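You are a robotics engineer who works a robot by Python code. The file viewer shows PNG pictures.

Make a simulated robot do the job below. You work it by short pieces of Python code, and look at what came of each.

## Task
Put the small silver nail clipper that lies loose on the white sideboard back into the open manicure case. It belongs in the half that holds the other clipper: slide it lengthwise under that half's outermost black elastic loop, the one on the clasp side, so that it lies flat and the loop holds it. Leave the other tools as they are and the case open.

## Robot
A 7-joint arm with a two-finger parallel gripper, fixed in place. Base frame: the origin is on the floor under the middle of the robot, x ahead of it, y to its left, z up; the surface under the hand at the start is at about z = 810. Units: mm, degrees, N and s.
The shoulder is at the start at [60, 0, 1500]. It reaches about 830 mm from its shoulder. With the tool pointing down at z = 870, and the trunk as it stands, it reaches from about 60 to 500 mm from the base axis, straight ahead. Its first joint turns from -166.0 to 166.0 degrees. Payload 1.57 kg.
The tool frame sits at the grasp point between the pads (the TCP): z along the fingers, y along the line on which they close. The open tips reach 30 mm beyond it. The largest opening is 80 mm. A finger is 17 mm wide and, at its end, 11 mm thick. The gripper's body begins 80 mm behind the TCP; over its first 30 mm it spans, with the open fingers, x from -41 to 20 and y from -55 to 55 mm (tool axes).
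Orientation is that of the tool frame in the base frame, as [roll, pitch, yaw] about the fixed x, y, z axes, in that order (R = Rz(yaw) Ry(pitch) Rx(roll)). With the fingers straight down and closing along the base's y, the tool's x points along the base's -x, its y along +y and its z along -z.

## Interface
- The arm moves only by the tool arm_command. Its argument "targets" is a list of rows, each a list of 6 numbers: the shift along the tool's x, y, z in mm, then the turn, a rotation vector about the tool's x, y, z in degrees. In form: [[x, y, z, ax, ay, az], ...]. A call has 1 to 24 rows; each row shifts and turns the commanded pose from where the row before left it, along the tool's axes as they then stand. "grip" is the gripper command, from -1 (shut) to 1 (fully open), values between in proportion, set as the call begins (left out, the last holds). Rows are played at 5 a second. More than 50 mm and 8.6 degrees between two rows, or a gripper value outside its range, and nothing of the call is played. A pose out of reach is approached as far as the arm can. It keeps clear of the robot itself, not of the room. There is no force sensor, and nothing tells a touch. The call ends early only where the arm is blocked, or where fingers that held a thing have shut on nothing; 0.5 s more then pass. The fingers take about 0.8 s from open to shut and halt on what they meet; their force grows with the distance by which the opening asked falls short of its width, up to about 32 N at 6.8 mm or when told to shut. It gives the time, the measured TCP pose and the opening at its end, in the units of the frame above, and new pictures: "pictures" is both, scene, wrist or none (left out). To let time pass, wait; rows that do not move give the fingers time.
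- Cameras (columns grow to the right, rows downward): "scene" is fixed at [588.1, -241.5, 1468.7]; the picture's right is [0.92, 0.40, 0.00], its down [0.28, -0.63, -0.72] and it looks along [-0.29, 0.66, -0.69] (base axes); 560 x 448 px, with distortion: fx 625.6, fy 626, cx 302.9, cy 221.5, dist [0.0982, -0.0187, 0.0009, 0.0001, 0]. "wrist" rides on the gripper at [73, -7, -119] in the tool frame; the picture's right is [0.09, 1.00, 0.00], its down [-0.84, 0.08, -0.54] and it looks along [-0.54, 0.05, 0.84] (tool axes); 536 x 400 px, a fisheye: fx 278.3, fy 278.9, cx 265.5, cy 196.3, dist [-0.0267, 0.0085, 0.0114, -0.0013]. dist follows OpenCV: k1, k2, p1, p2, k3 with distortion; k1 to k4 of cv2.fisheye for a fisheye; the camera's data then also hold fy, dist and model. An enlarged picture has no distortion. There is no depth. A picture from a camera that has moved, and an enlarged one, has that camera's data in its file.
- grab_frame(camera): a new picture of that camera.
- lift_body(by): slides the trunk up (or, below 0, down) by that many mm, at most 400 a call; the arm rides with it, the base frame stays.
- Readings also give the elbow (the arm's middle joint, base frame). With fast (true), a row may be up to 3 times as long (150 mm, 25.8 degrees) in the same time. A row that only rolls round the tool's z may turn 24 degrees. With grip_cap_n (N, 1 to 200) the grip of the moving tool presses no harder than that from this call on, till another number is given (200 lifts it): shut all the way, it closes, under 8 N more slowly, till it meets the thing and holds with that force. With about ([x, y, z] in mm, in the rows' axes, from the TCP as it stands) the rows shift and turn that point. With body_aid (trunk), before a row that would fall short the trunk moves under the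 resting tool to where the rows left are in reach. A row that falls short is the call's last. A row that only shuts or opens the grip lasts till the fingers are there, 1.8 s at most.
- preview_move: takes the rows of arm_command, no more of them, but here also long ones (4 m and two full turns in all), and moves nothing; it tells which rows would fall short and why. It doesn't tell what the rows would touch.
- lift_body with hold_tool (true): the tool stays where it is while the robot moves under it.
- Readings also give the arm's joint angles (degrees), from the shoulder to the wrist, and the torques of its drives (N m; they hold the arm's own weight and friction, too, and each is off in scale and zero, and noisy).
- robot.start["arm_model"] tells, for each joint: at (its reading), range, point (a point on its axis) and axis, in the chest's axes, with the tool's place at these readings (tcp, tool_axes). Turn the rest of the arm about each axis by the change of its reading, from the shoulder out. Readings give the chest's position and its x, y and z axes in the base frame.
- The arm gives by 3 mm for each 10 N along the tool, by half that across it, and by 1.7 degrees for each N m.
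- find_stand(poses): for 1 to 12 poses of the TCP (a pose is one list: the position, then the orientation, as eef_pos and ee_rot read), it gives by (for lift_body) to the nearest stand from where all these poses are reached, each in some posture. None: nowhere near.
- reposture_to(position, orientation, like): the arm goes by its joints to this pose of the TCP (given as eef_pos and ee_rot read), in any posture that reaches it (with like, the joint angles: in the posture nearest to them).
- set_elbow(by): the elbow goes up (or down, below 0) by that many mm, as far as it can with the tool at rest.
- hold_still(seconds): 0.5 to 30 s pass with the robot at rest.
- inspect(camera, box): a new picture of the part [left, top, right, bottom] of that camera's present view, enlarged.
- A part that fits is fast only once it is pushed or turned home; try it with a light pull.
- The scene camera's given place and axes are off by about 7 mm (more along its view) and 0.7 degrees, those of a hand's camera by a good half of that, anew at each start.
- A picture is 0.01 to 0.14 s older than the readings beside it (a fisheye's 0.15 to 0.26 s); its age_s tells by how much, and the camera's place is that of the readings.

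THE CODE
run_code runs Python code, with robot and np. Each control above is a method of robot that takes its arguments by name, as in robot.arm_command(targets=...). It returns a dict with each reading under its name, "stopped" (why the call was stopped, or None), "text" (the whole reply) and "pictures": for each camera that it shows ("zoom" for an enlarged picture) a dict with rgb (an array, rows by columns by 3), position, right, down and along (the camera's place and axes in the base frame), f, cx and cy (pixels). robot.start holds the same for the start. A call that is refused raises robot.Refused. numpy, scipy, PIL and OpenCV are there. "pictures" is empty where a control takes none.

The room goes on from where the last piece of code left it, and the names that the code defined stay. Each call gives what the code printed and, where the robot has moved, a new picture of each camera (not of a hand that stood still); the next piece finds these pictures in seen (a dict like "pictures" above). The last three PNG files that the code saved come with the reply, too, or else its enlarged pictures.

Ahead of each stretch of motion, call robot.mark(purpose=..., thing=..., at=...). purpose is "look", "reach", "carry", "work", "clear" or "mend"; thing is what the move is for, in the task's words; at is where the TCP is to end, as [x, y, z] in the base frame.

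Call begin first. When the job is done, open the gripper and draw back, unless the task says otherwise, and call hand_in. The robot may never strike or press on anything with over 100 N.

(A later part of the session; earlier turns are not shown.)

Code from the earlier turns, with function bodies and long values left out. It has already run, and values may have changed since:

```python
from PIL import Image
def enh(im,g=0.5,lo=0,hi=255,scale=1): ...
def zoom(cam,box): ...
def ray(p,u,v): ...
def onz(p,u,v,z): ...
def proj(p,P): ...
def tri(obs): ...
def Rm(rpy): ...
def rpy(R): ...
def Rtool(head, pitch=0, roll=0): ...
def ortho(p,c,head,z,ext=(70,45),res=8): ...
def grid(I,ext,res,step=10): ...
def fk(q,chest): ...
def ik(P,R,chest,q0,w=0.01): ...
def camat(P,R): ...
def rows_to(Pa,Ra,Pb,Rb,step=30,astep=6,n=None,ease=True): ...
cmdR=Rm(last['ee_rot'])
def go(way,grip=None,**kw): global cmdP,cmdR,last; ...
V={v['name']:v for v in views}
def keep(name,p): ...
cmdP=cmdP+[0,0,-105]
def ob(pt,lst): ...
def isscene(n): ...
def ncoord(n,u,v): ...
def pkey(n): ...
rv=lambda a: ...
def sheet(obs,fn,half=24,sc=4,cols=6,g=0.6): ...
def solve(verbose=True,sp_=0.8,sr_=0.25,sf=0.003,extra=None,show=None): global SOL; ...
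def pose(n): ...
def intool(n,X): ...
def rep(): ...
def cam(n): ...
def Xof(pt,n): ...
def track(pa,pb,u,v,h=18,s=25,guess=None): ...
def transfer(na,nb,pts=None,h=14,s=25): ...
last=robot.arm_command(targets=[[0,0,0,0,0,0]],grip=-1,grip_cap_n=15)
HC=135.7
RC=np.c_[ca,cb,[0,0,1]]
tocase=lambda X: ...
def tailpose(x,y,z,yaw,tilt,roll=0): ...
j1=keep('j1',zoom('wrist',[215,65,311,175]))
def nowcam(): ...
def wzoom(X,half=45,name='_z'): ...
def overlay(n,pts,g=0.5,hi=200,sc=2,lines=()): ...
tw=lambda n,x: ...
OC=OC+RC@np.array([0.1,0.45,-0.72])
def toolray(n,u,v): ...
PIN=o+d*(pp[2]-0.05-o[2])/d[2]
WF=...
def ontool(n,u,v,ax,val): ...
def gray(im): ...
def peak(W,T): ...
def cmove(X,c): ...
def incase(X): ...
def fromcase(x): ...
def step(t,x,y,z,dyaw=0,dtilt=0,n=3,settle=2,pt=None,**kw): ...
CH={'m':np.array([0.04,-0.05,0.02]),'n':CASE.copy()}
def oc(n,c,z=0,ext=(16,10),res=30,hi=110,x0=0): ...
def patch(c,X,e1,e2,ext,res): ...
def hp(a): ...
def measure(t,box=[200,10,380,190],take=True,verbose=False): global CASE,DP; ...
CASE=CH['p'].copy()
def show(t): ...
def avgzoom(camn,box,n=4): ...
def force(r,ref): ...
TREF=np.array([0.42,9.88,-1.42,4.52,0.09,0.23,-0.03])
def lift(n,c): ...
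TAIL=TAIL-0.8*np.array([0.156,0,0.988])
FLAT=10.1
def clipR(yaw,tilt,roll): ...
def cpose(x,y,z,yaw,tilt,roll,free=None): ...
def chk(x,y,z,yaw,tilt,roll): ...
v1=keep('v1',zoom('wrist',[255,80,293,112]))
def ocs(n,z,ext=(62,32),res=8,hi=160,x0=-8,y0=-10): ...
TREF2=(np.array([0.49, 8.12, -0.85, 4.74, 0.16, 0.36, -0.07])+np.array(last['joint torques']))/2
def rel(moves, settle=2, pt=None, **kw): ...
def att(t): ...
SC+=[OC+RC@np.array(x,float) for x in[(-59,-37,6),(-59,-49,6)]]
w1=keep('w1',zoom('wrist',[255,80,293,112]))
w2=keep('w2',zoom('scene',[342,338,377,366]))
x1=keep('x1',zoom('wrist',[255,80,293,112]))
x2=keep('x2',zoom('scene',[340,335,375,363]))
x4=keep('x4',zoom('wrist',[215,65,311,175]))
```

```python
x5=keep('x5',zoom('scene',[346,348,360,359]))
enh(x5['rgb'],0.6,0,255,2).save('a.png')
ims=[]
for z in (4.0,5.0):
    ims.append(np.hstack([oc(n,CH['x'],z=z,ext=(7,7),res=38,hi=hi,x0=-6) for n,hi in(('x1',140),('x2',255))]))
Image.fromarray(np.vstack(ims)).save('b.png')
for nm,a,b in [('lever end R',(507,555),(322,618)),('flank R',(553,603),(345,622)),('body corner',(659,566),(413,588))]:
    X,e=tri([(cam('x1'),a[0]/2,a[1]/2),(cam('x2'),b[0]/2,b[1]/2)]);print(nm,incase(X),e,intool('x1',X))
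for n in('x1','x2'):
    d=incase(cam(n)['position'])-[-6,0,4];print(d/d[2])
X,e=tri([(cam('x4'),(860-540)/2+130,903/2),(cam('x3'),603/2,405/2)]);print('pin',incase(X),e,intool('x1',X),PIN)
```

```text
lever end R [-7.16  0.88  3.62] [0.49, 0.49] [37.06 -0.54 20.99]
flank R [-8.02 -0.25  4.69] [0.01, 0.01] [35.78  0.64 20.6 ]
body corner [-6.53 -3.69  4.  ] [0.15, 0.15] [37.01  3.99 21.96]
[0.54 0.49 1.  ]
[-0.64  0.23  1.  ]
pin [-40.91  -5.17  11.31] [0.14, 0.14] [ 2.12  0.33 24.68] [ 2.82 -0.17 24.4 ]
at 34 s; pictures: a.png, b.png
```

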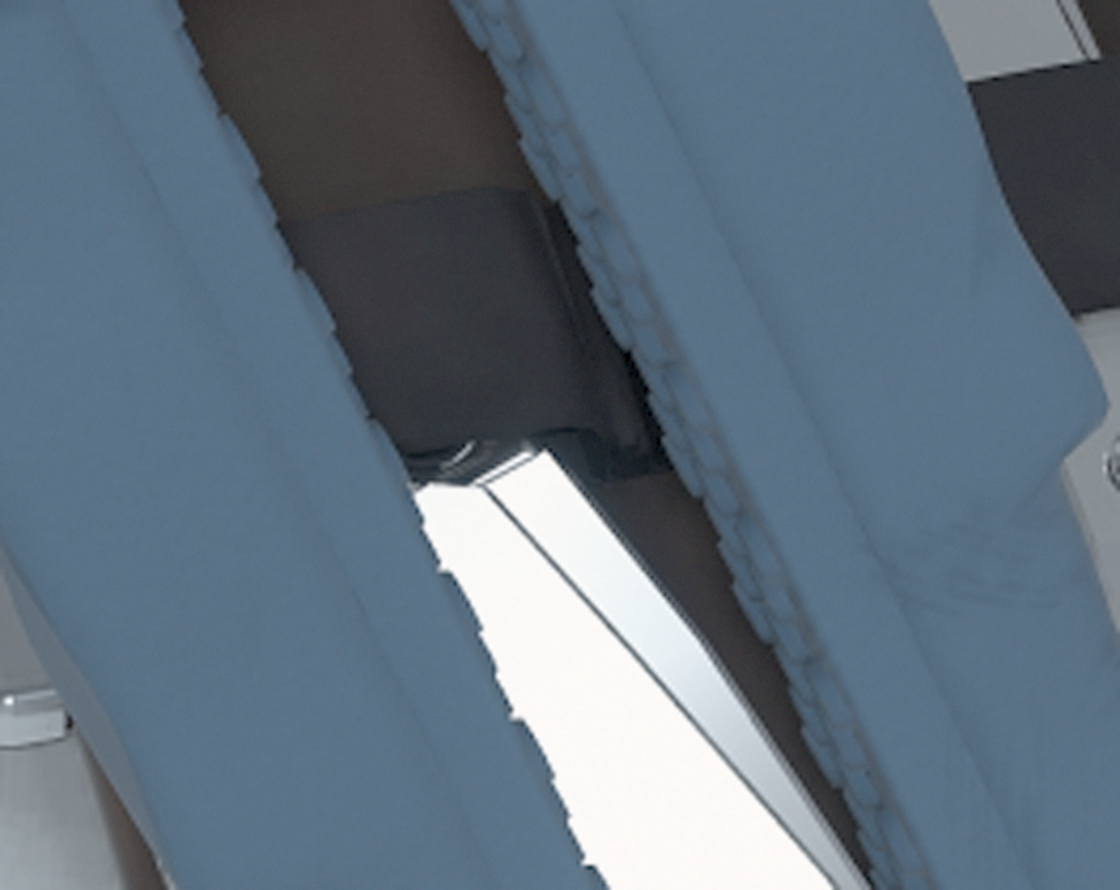

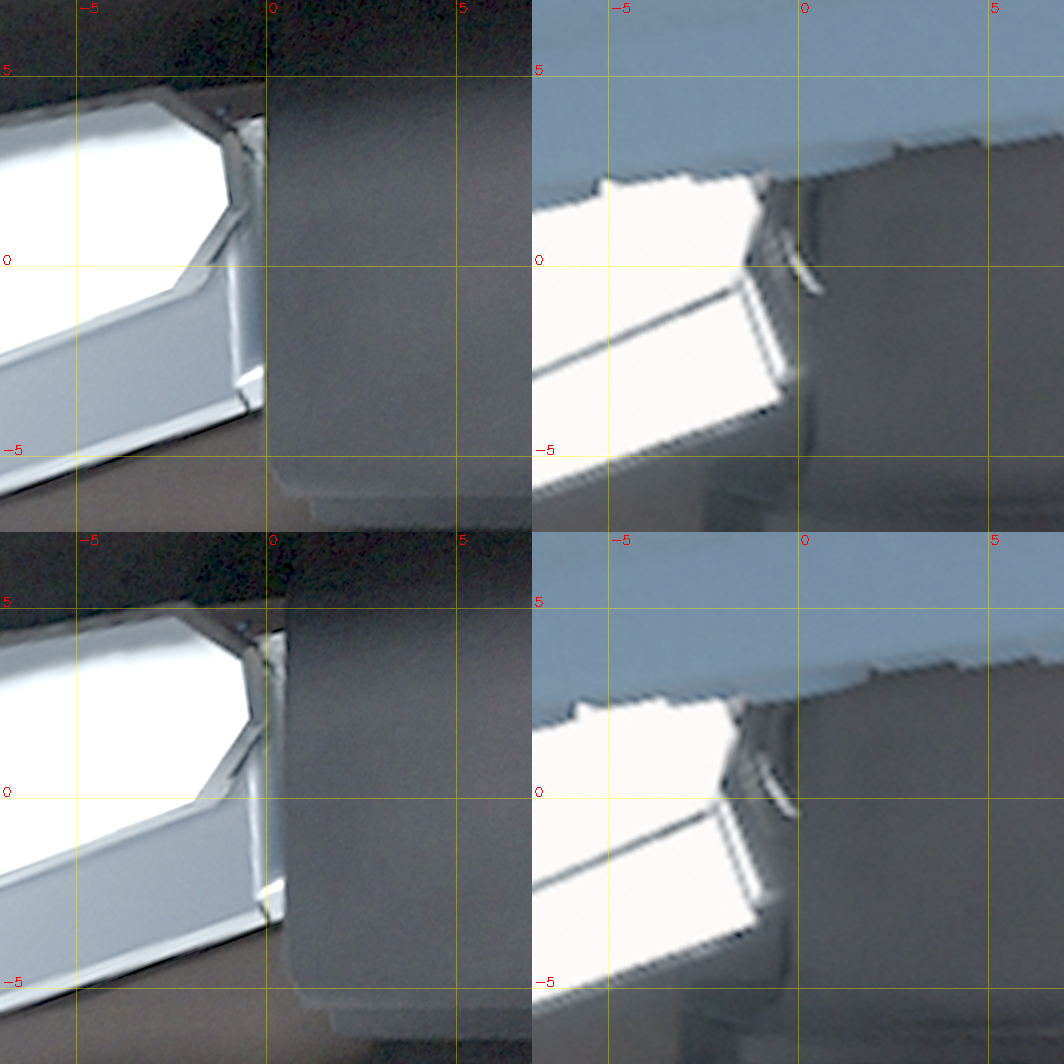

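```python
TAIL=np.array([45.4,0.3,21.8]);FLAT=12.9;HB=np.array([-1.4,0,32.7]);FREE=np.array([-2.5,-1.5,-0.5])
def hpose(x,y,press,yaw,tilt,roll):
    P,R=cpose(x,y,0,yaw,tilt,roll,np.zeros(3))
    z=min(incase(P+R@(HB+[0,s,0]))[2] for s in(-5.3,5.3));P=P-[0,0,z]
    print('tail',incase(P+R@TAIL),'finger',[incase(P+R@np.array(v)) for v in([8.5,-16.3,30],[-8.5,-16.3,30])])
    return P-[0,0,press]-RC@FREE,R
A=cpose(0.2,0.1,0.3,8.5,3,8);B=hpose(0,0,0.3,7,0,0);Cc=hpose(0,0,1.8,7,-2,0.5);D=hpose(-0.2,0,2.0,7,-6.3,2.5)
robot.mark(purpose='work',thing='small silver nail clipper',at=[float(a) for a in cpose(10,0,0,6,0,0,np.zeros(3))[0]])
go([A+(dict(n=3,ease=False),),B+(dict(n=3,ease=False),),Cc+(dict(n=2),),D+(dict(n=3),),D+(dict(n=2),)])
DP=np.array([1,0.7,0.8,-0.15,-0.1,0])
measure('y');att('y');print(force(last,TREF));show('y')
y1=keep('y1',zoom('wrist',[255,80,293,112]));enh(y1['rgb'],0.45,0,140,2).save('a.png');lift('y1',CASE)
```

```text
tail [0.   0.   0.18] finger [array([-39.54,  11.87,   0.42]), array([-55.99,   9.85,   4.22])]
tail [0.  0.  1.9] finger [array([-39.52,  11.87,   0.68]), array([-56.09,   9.87,   3.9 ])]
tail [-0.2  -0.    5.69] finger [array([-39.46,  11.9 ,   1.07]), array([-56.24,  10.01,   3.02])]
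time: 36.5
eef_pos: [489.2, 157.1, 845.0]
ee_rot: [177.5, 6.5, 132.6]
finger_gap: 10.5
joint angles: [-51.2, 28.8, 39.8, 88.1, -23.3, -104.2, 54.4]
joint torques: [0.22, 8.89, -1.18, 3.98, 0.34, 0.03, -0.04]
elbow: [179.9, 116.1, 991.7]
joints allow a turn about the tool's z of: [140.0, -240.0]
trunk travel left (down, up): [-620.0, 370.0]
chest position: [0.1, -0.3, 1244.9]
chest axes: [[1.0, 0.0, 0.0002], [0.0, 1.0, 0.0001], [-0.0002, -0.0001, 1.0]]
stopped None err [0.95 0.06 0.47] [-0.03  0.1  -0.24]
n [11, 1, 3, 6] rms 0.35 dp [ 1.38 -0.34  1.23 -0.45 -0.15 -0.07] case [23.88  0.05 -9.93]
tail [0.03 0.17 5.63] yaw,tilt,roll [ 6.77 -2.07 -2.31] outer finger front [-39.52  11.8    1.31] true-cmd [-1.86 -1.43  1.7 ]
clipper yaw,tilt,roll [ 7.29 -5.96  2.3 ]
[ 1.04 -0.07 -2.15]
y1 shadow 7.37 post sh 6.8 far 4.3 near -8.53 near l -7.33
at 37 s; pictures: scene, wrist, b.png, c.png, a.png
```

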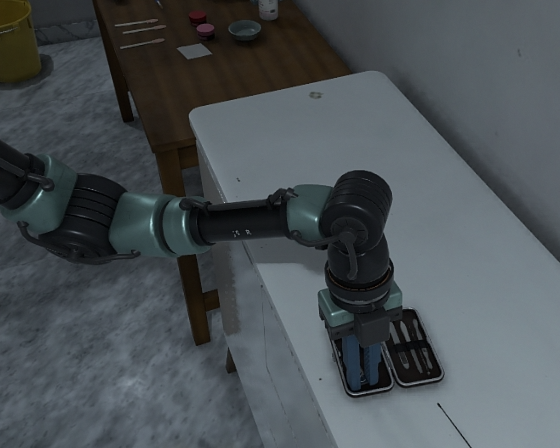

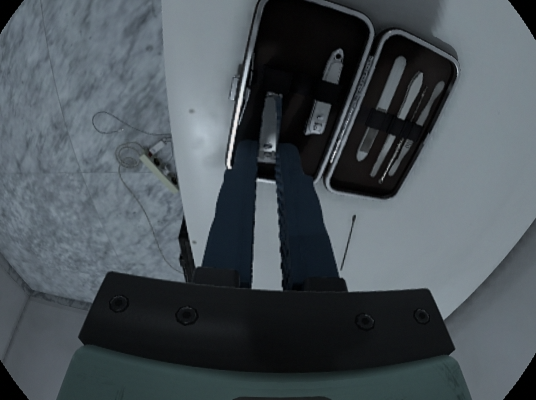

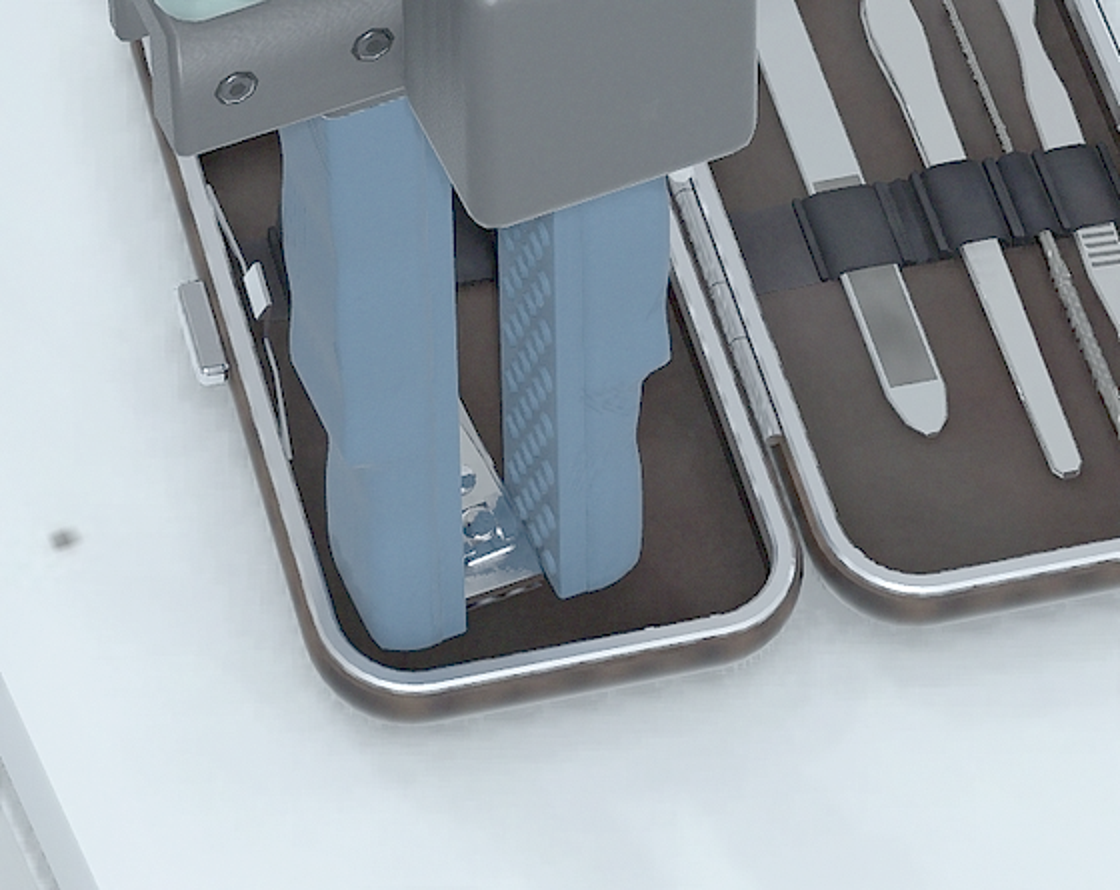

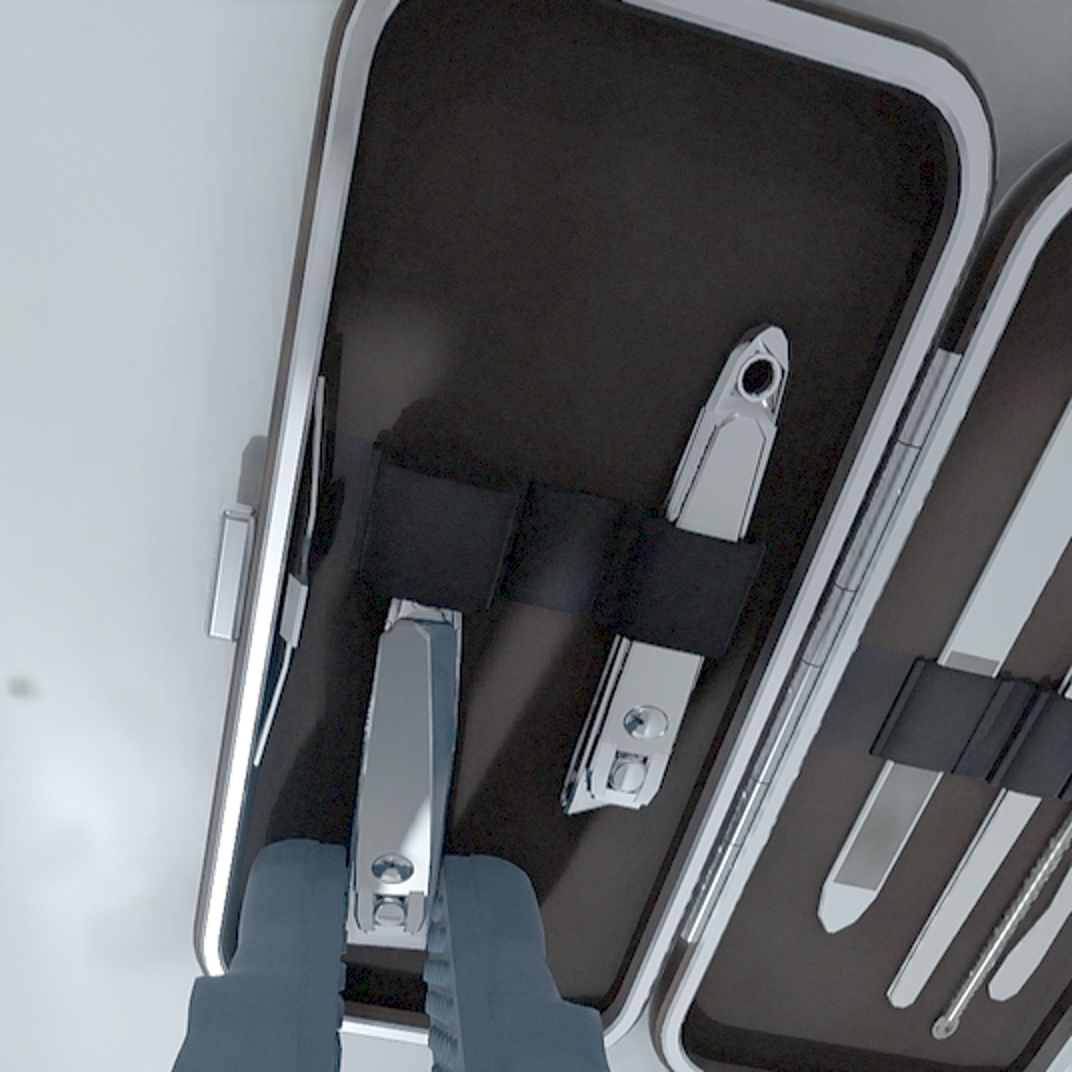

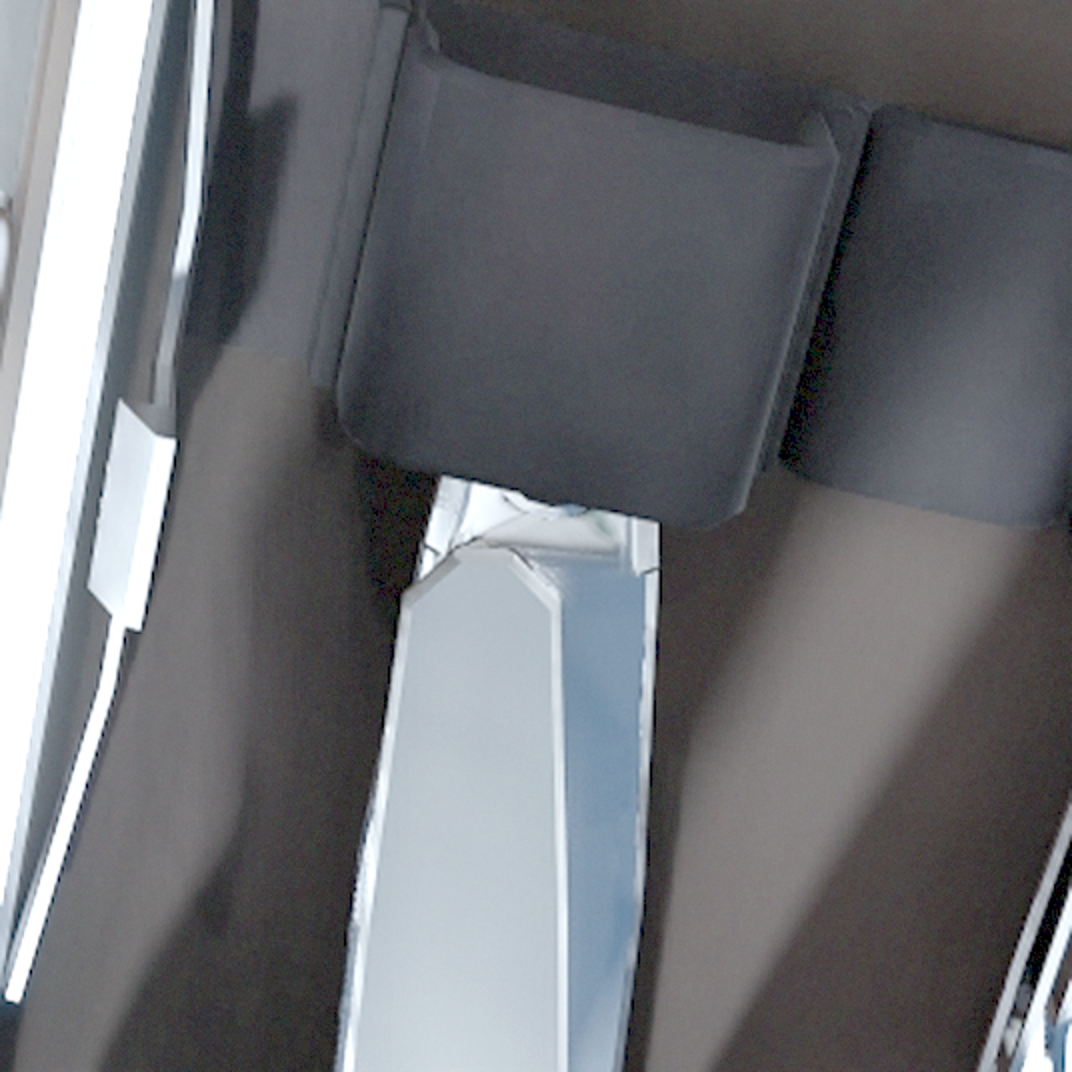

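```python
rel([(0.5,0,-1.5,0,-1.0,2),(4.5,0.4,0,0,0,4)],pt=HB)
measure('A');att('A');print(force(last,TREF));show('A')
A1=keep('A1',zoom('wrist',[255,80,293,112]));enh(A1['rgb'],0.45,0,140,2).save('a.png');lift('A1',CASE)
```

```text
time: 38.2
eef_pos: [488.1, 158.6, 844.9]
ee_rot: [177.5, 5.8, 132.6]
finger_gap: 10.5
joint angles: [-51.3, 28.9, 40.0, 88.0, -22.8, -104.5, 54.6]
joint torques: [-0.68, 7.17, -1.28, 2.76, 0.64, -0.18, -0.02]
elbow: [176.4, 116.2, 993.4]
joints allow a turn about the tool's z of: [140.0, -240.0]
trunk travel left (down, up): [-620.0, 370.0]
chest position: [-0.0, -0.5, 1244.9]
chest axes: [[1.0, 0.0, 0.0004], [0.0, 1.0, 0.0003], [-0.0004, -0.0003, 1.0]]
stopped None err [ 2.71 -1.85  1.79] [-0.03 -0.2  -0.25]
n [11, 1, 3, 6] rms 0.44 dp [ 1.15  0.24  0.97 -0.24 -0.12 -0.11] case [ 26.09  -0.4  -10.01]
tail [0.65 0.06 5.93] yaw,tilt,roll [ 6.81 -2.94 -2.42] outer finger front [-38.83  11.65   1.  ] true-cmd [-3.89 -1.55  2.76]
clipper yaw,tilt,roll [ 7.35 -6.83  2.43]
[ 2.23 -0.34 -6.08]
A1 shadow 6.8 post sh 7.0 far 5.2 near -7.33 near l -6.03
at 38 s; pictures: scene, wrist, b.png, c.png, a.png
```

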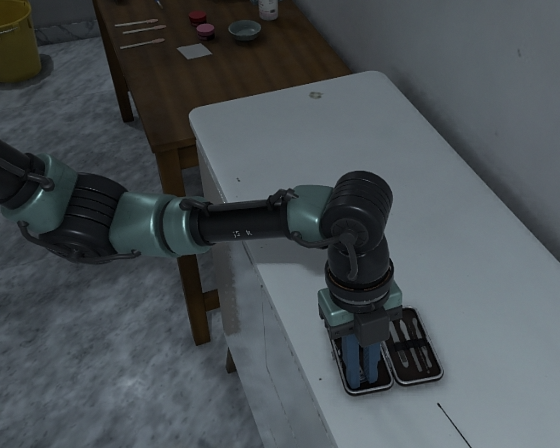

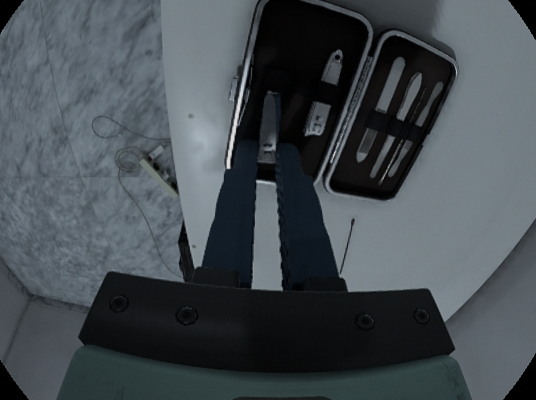

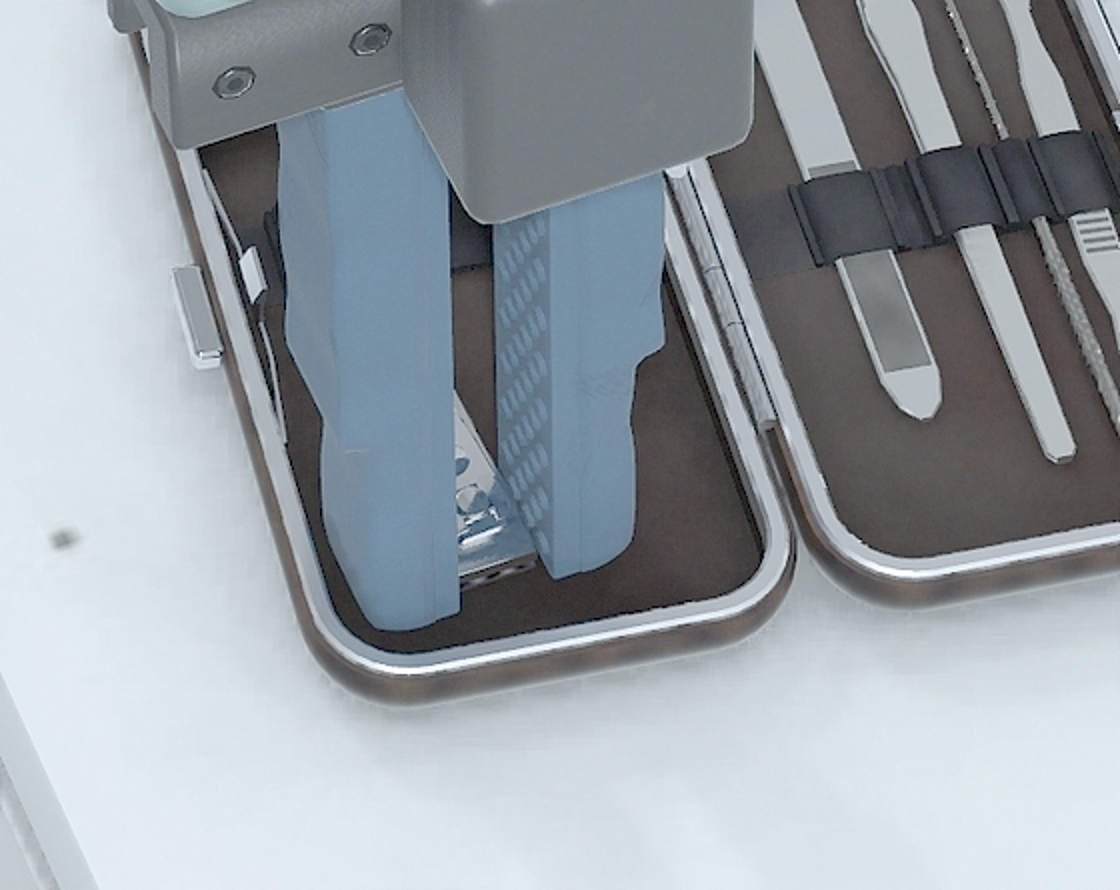

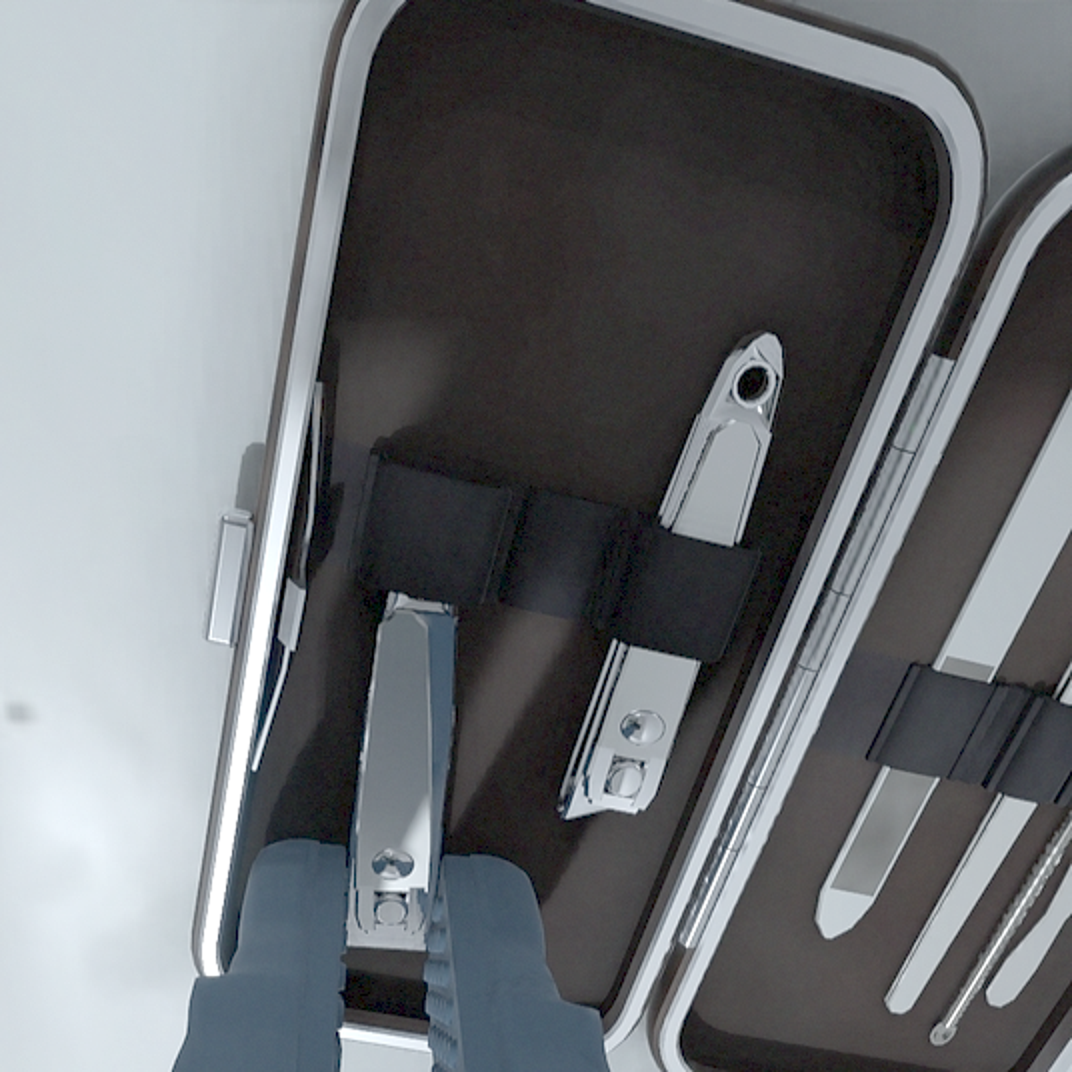

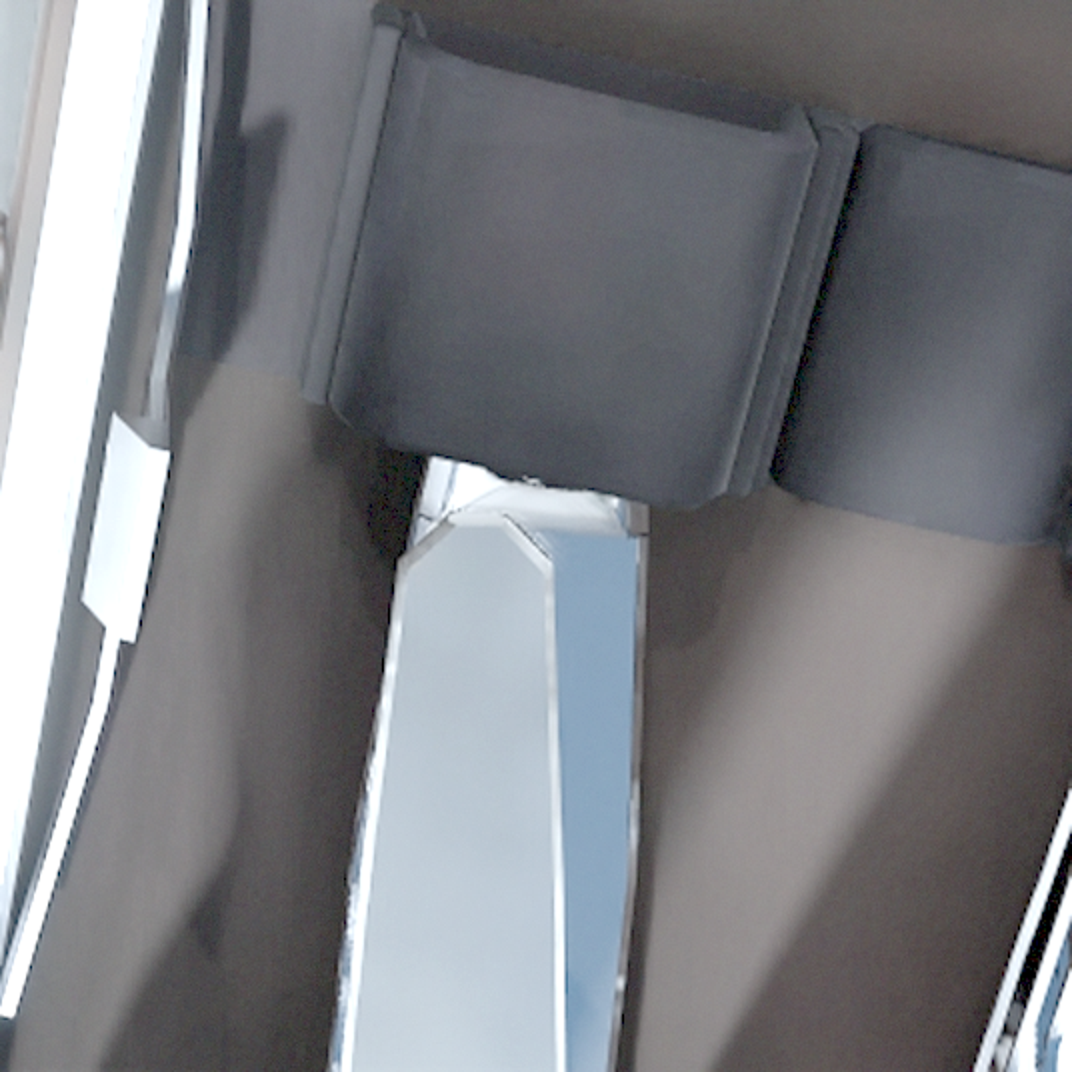

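```python
G=np.array([-1.5,0,29.]);TAIL0=np.array([46.05,0.15,25.03])
def setflat(f):
    global FLAT,TAIL
    FLAT=f;TAIL=G+rv([0,f-9.0,0])@(TAIL0-G)
setflat(9.5);print(TAIL)
B=hpose(0.9,-0.4,0.0,6.5,0,0);Cc=hpose(1.6,-1.2,-0.1,5.0,0.2,0)
robot.mark(purpose='mend',thing='small silver nail clipper',at=[float(a) for a in Cc[0]])
go([B+(dict(n=3),),Cc+(dict(n=2),),Cc+(dict(n=2),)])
measure('B');att('B');print(force(last,TREF))
B1=keep('B1',zoom('wrist',[255,80,293,112]));enh(B1['rgb'],0.45,0,140,2).save('a.png');lift('B1',CASE)
```

```text
[46.01  0.15 24.62]
tail [ 0.9  -0.4   0.15] finger [array([-38.61,  11.66,   1.03]), array([-55.27,   9.76,   3.83])]
tail [ 1.6  -1.2  -0.02] finger [array([-37.57,  11.89,   0.99]), array([-54.27,  10.43,   3.86])]
time: 39.7
eef_pos: [487.3, 160.2, 845.6]
ee_rot: [-179.9, 9.6, 131.0]
finger_gap: 10.5
joint angles: [-52.1, 29.4, 38.0, 86.2, -27.4, -104.3, 58.0]
joint torques: [0.41, 8.64, -1.0, 3.96, 0.2, 0.24, -0.02]
elbow: [176.1, 122.5, 992.8]
joints allow a turn about the tool's z of: [130.0, -250.0]
trunk travel left (down, up): [-620.0, 370.0]
chest position: [0.1, -0.3, 1244.9]
chest axes: [[1.0, 0.0, 0.0002], [0.0, 1.0, 0.0001], [-0.0002, -0.0001, 1.0]]
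stopped None err [ 1.7  -1.89 -0.5 ] [ 0.05  0.1  -0.31]
n [11, 1, 2, 6] rms 0.37 dp [ 0.79  0.82  0.15 -0.16 -0.22  0.02] case [ 26.46  -0.31 -10.09]
tail [ 1.02 -0.6   0.11] yaw,tilt,roll [5.39 0.87 0.03] outer finger front [-38.43  12.15   1.28] true-cmd [-2.53 -0.97 -0.35]
clipper yaw,tilt,roll [ 5.39  0.37 -0.03]
[-0.11 -0.24 -2.88]
B1 shadow 7.83 post sh 6.8 far 5.47 near -6.83 near l -8.87
at 40 s; pictures: scene, wrist, a.png
```

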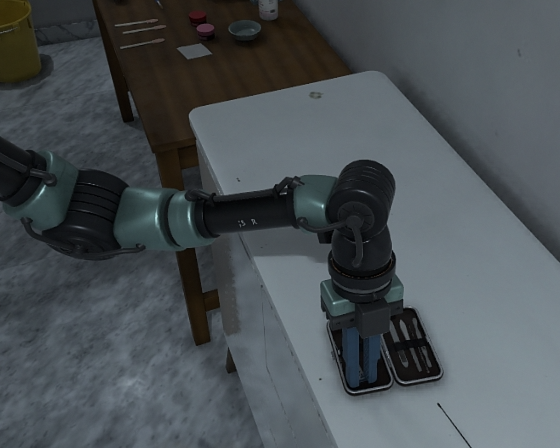

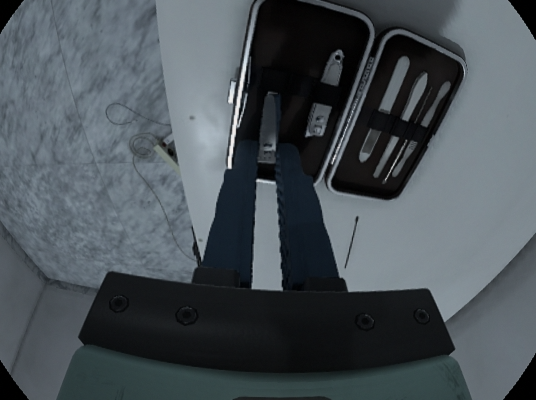

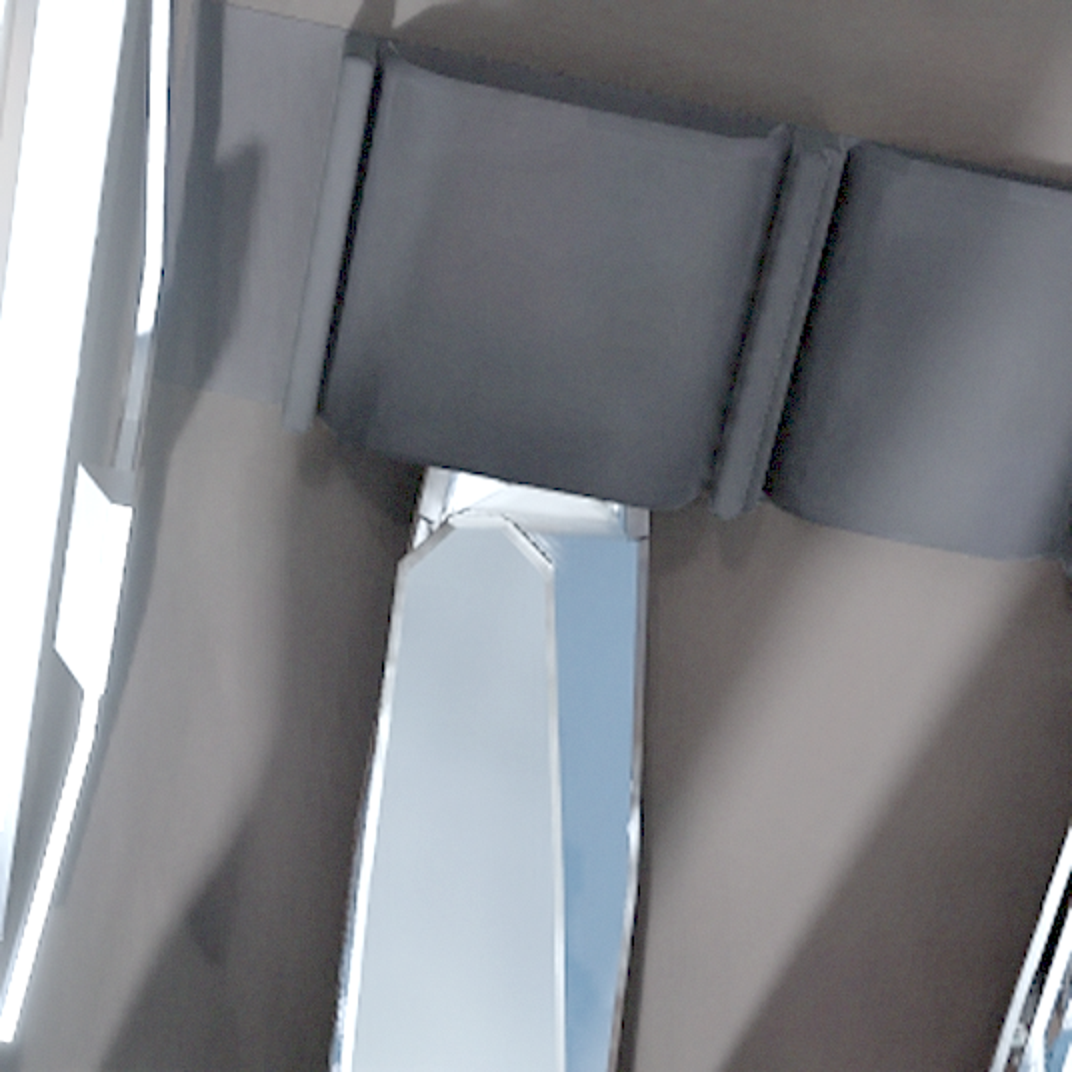

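```python
from scipy.optimize import brentq
def rolled(x,y,yaw,roll,zf,free):
    f=lambda t:incase((lambda P,R:P+R@np.array([8.5,-16.3,30]))(*cpose(x,y,0.025*roll,yaw,t,roll,np.zeros(3))))[2]-zf
    t=brentq(f,-5,20);print('tilt',round(t,2));chk(x,y,0.025*roll,yaw,t,roll);return cpose(x,y,0.025*roll,yaw,t,roll,free)
F0=np.array([-2.55,-1.0,-0.4]);F1=np.array([-2.4,-0.8,-0.2])
A=cpose(2.3,-1.0,0.05,5.8,0.5,0,F0);B=rolled(2.2,-1.0,5.8,10,0.6,F1);Cc=rolled(2.2,-1.0,5.8,20,0,F1);D=rolled(2.2,-1.0,5.8,20,-2.3,F1)
robot.mark(purpose='work',thing='small silver nail clipper',at=[float(a) for a in D[0]])
go([A+(dict(n=2),),B+(dict(n=3,ease=False),),Cc+(dict(n=3,ease=False),),D+(dict(n=2),),D+(dict(n=2),)])
measure('C');att('C');print(force(last,TREF2))
C1=keep('C1',zoom('wrist',[255,80,293,112]));enh(C1['rgb'],0.45,0,140,2).save('a.png')
enh(V['Cs']['p']['rgb'],0.5,0,200,2).save('b.png');enh(V['Cw']['p']['rgb'],0.5,0,200,2).save('c.png')
```

```text
tilt 3.53
[array([-37.2 ,  11.44,   0.6 ]), array([-35.96,  12.59,   6.36]), array([-53.73,  10.25,   4.39]), array([-33.61, -20.47,   6.25])]
tilt 6.47
[array([-37.38,  10.82,   0.  ]), array([-35.99,  13.  ,   5.41]), array([-53.76,  10.12,   4.51]), array([-33.04, -19.53,  11.08])]
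tilt 3.01
[array([-37.29,  10.83,  -2.3 ]), array([-36.22,  12.97,   3.2 ]), array([-53.9 ,  10.11,   1.21]), array([-33.61, -19.59,   8.83])]
time: 42.2
eef_pos: [479.1, 156.9, 847.3]
ee_rot: [159.4, 11.8, 128.3]
finger_gap: 10.5
joint angles: [-59.9, 11.0, 41.1, 106.5, -10.4, -91.2, 64.9]
joint torques: [0.38, 6.48, -0.28, 3.69, 0.23, 0.3, -0.02]
elbow: [115.1, 58.5, 956.6]
joints allow a turn about the tool's z of: [210.0, -240.0]
trunk travel left (down, up): [-620.0, 370.0]
chest position: [-0.0, -0.4, 1245.0]
chest axes: [[1.0, 0.0, 0.0004], [0.0, 1.0, 0.0002], [-0.0004, -0.0002, 1.0]]
stopped None err [ 2.55 -0.46  1.06] [-0.21  0.19 -0.13]
n [10, 1, 0, 4] rms 0.67 dp [ 0.11 -0.09  0.45 -0.08  0.09  0.05] case [ 27.33  -1.58 -10.88]
tail [ 1.44 -0.35  2.31] yaw,tilt,roll [  3.55   2.81 -20.48] outer finger front [-38.44  10.68  -0.53] true-cmd [-2.29 -1.47  1.51]
clipper yaw,tilt,roll [ 6.87  2.89 20.06]
[-0.65 -1.28 -4.31]
at 42 s; pictures: scene, wrist, a.png, b.png, c.png
```

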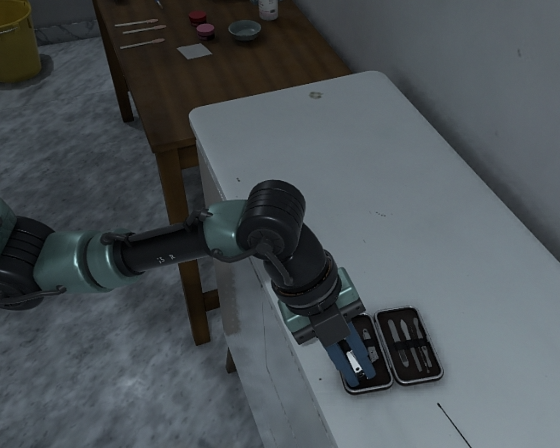

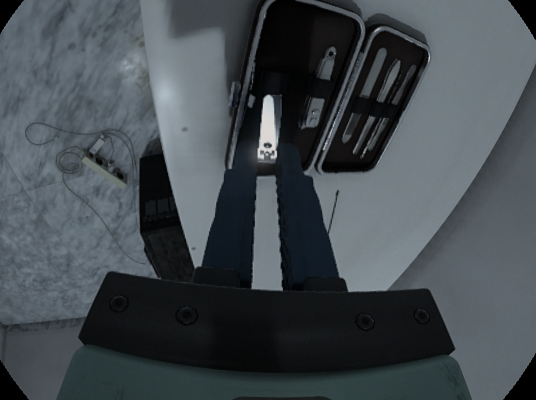

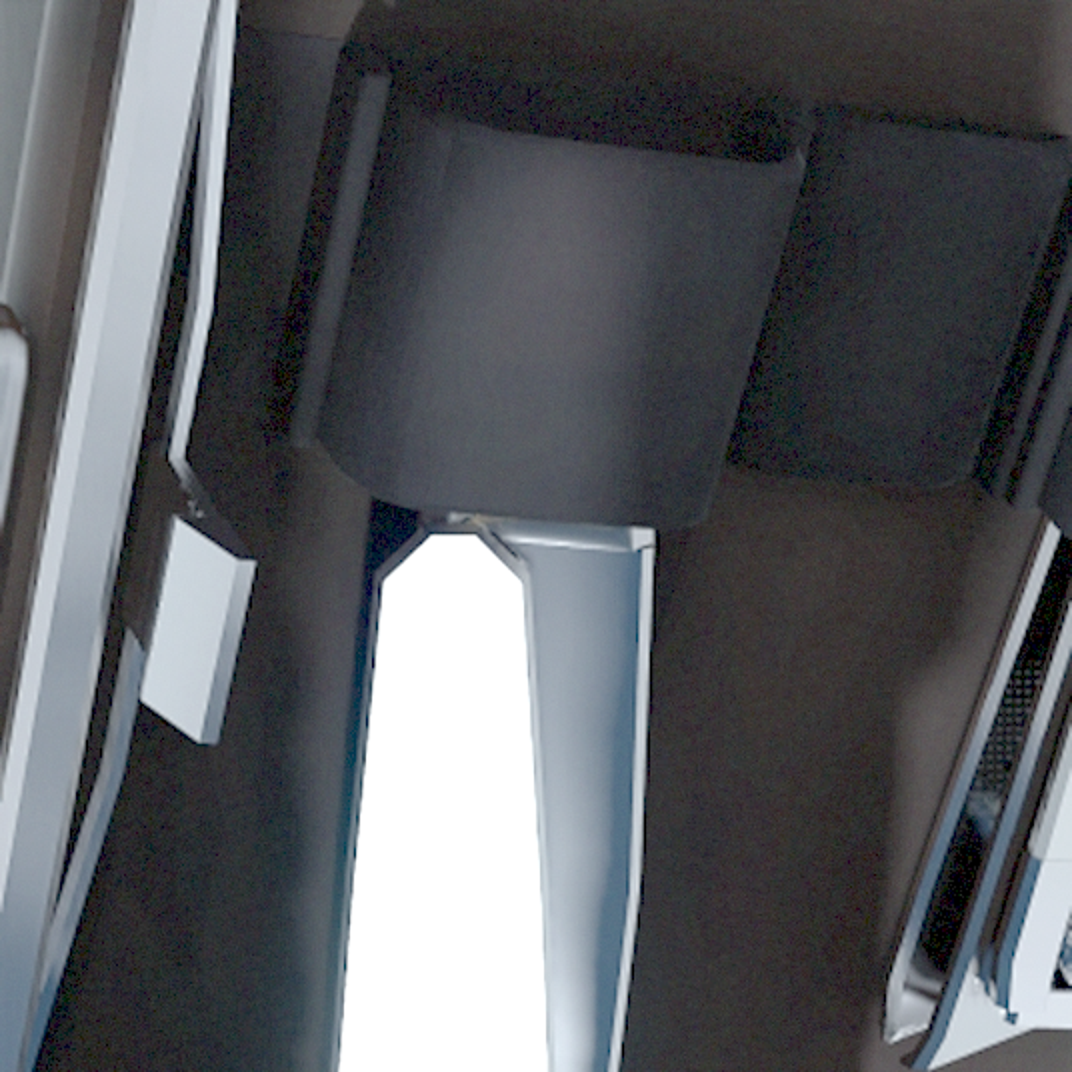

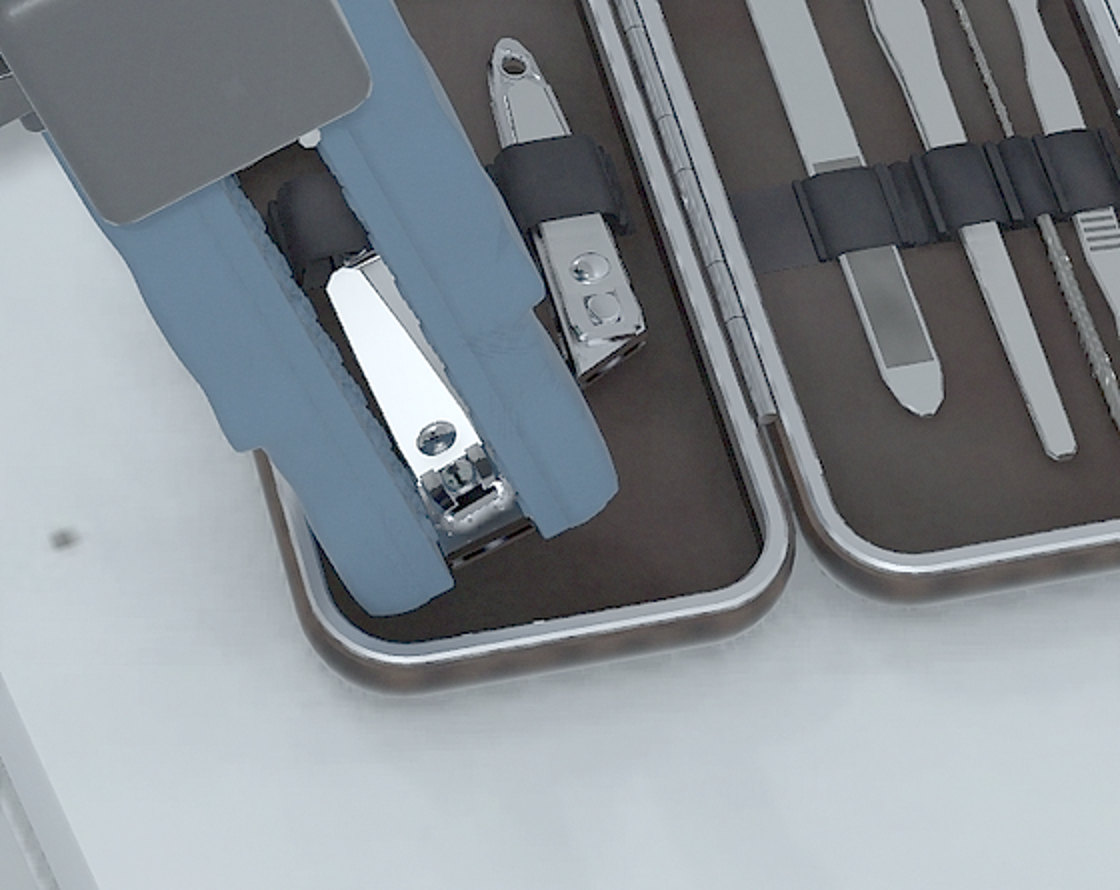

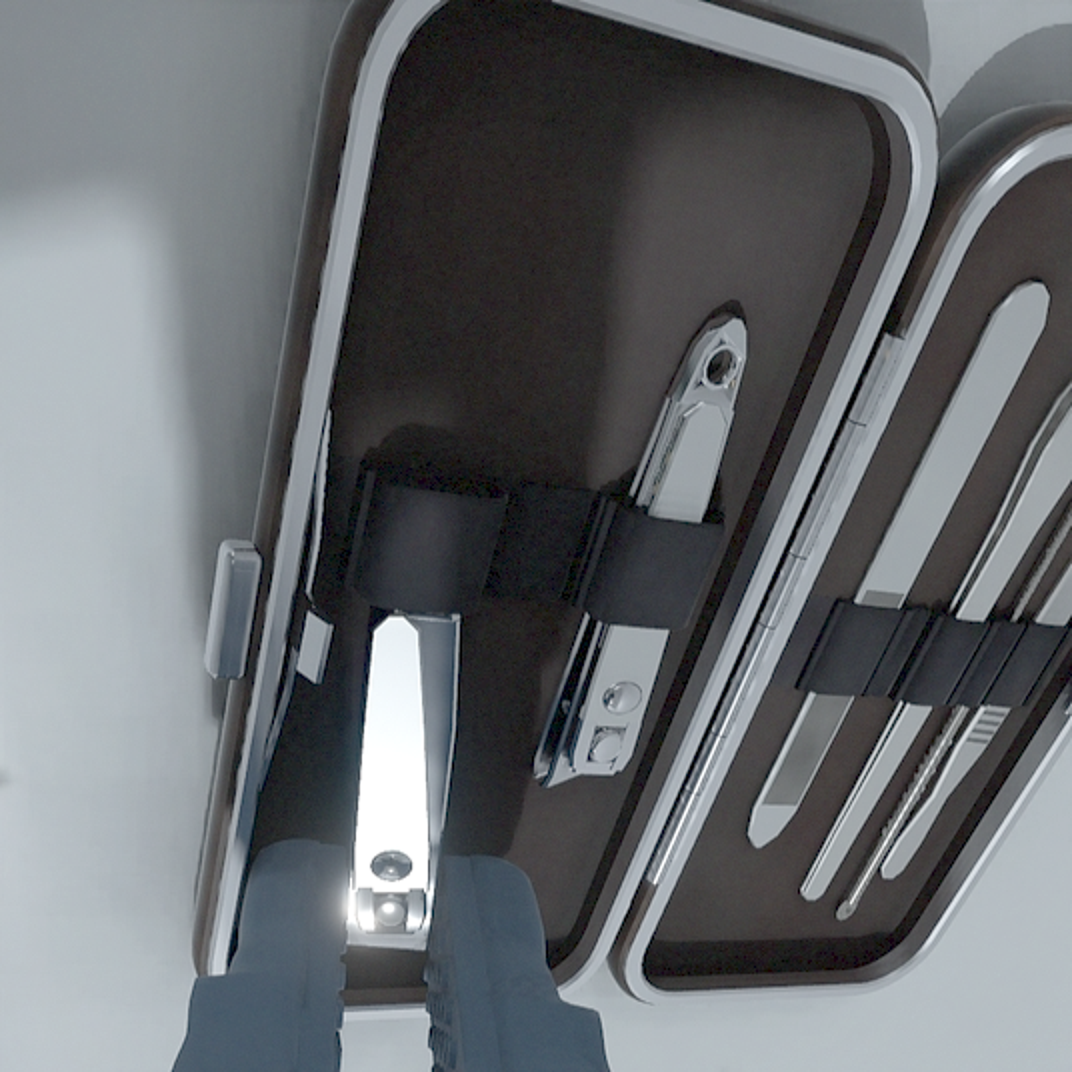

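```python
CP=np.array([8.5,-15,30.])
def rock(d,n,settle=2):
    way=[]
    for i in range(1,n+1):
        R=cmdR@rv([0,-d*i/n,0]);way.append((cmdP+cmdR@CP-R@CP,R,dict(n=1)))
    way.append(way[-1][:2]+(dict(n=settle),));return go(way)
rock(17,7)
measure('D');att('D');print(force(last,TREF2))
D1=keep('D1',zoom('wrist',[252,84,294,120]));enh(D1['rgb'],0.45,0,140,2).save('a.png')
D2=keep('D2',zoom('scene',[335,338,405,394]));enh(D2['rgb'],0.5,0,200,2).save('b.png');enh(V['Dw']['p']['rgb'],0.5,0,200,2).save('c.png')
```

```text
time: 44.1
eef_pos: [472.4, 164.7, 846.3]
ee_rot: [157.1, 27.5, 121.7]
finger_gap: 10.5
joint angles: [-66.7, 6.7, 34.6, 105.6, -29.0, -85.8, 79.7]
joint torques: [0.51, 5.48, -0.21, 4.0, 0.23, 0.26, -0.06]
elbow: [98.6, 47.3, 949.1]
joints allow a turn about the tool's z of: [90.0, -250.0]
trunk travel left (down, up): [-620.0, 370.0]
chest position: [-0.0, -0.4, 1244.9]
chest axes: [[1.0, 0.0, 0.0003], [0.0, 1.0, 0.0002], [-0.0003, -0.0002, 1.0]]
stopped None err [1.84 0.37 0.88] [-0.3   0.31 -0.08]
n [11, 1, 0, 4] rms 0.8 dp [ 0.65 -0.79  0.76 -0.22  0.06 -0.2 ] case [ 27.86  -1.41 -10.94]
tail [-0.84 -4.71 -7.86] yaw,tilt,roll [ -3.17  18.65 -22.71] outer finger front [-38.7   10.46  -0.37] true-cmd [-2.07 -1.44  1.64]
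clipper yaw,tilt,roll [ 0.69 18.84 21.19]
[-1.77 -0.76 -3.82]
at 44 s; pictures: scene, wrist, a.png, b.png, c.png
```

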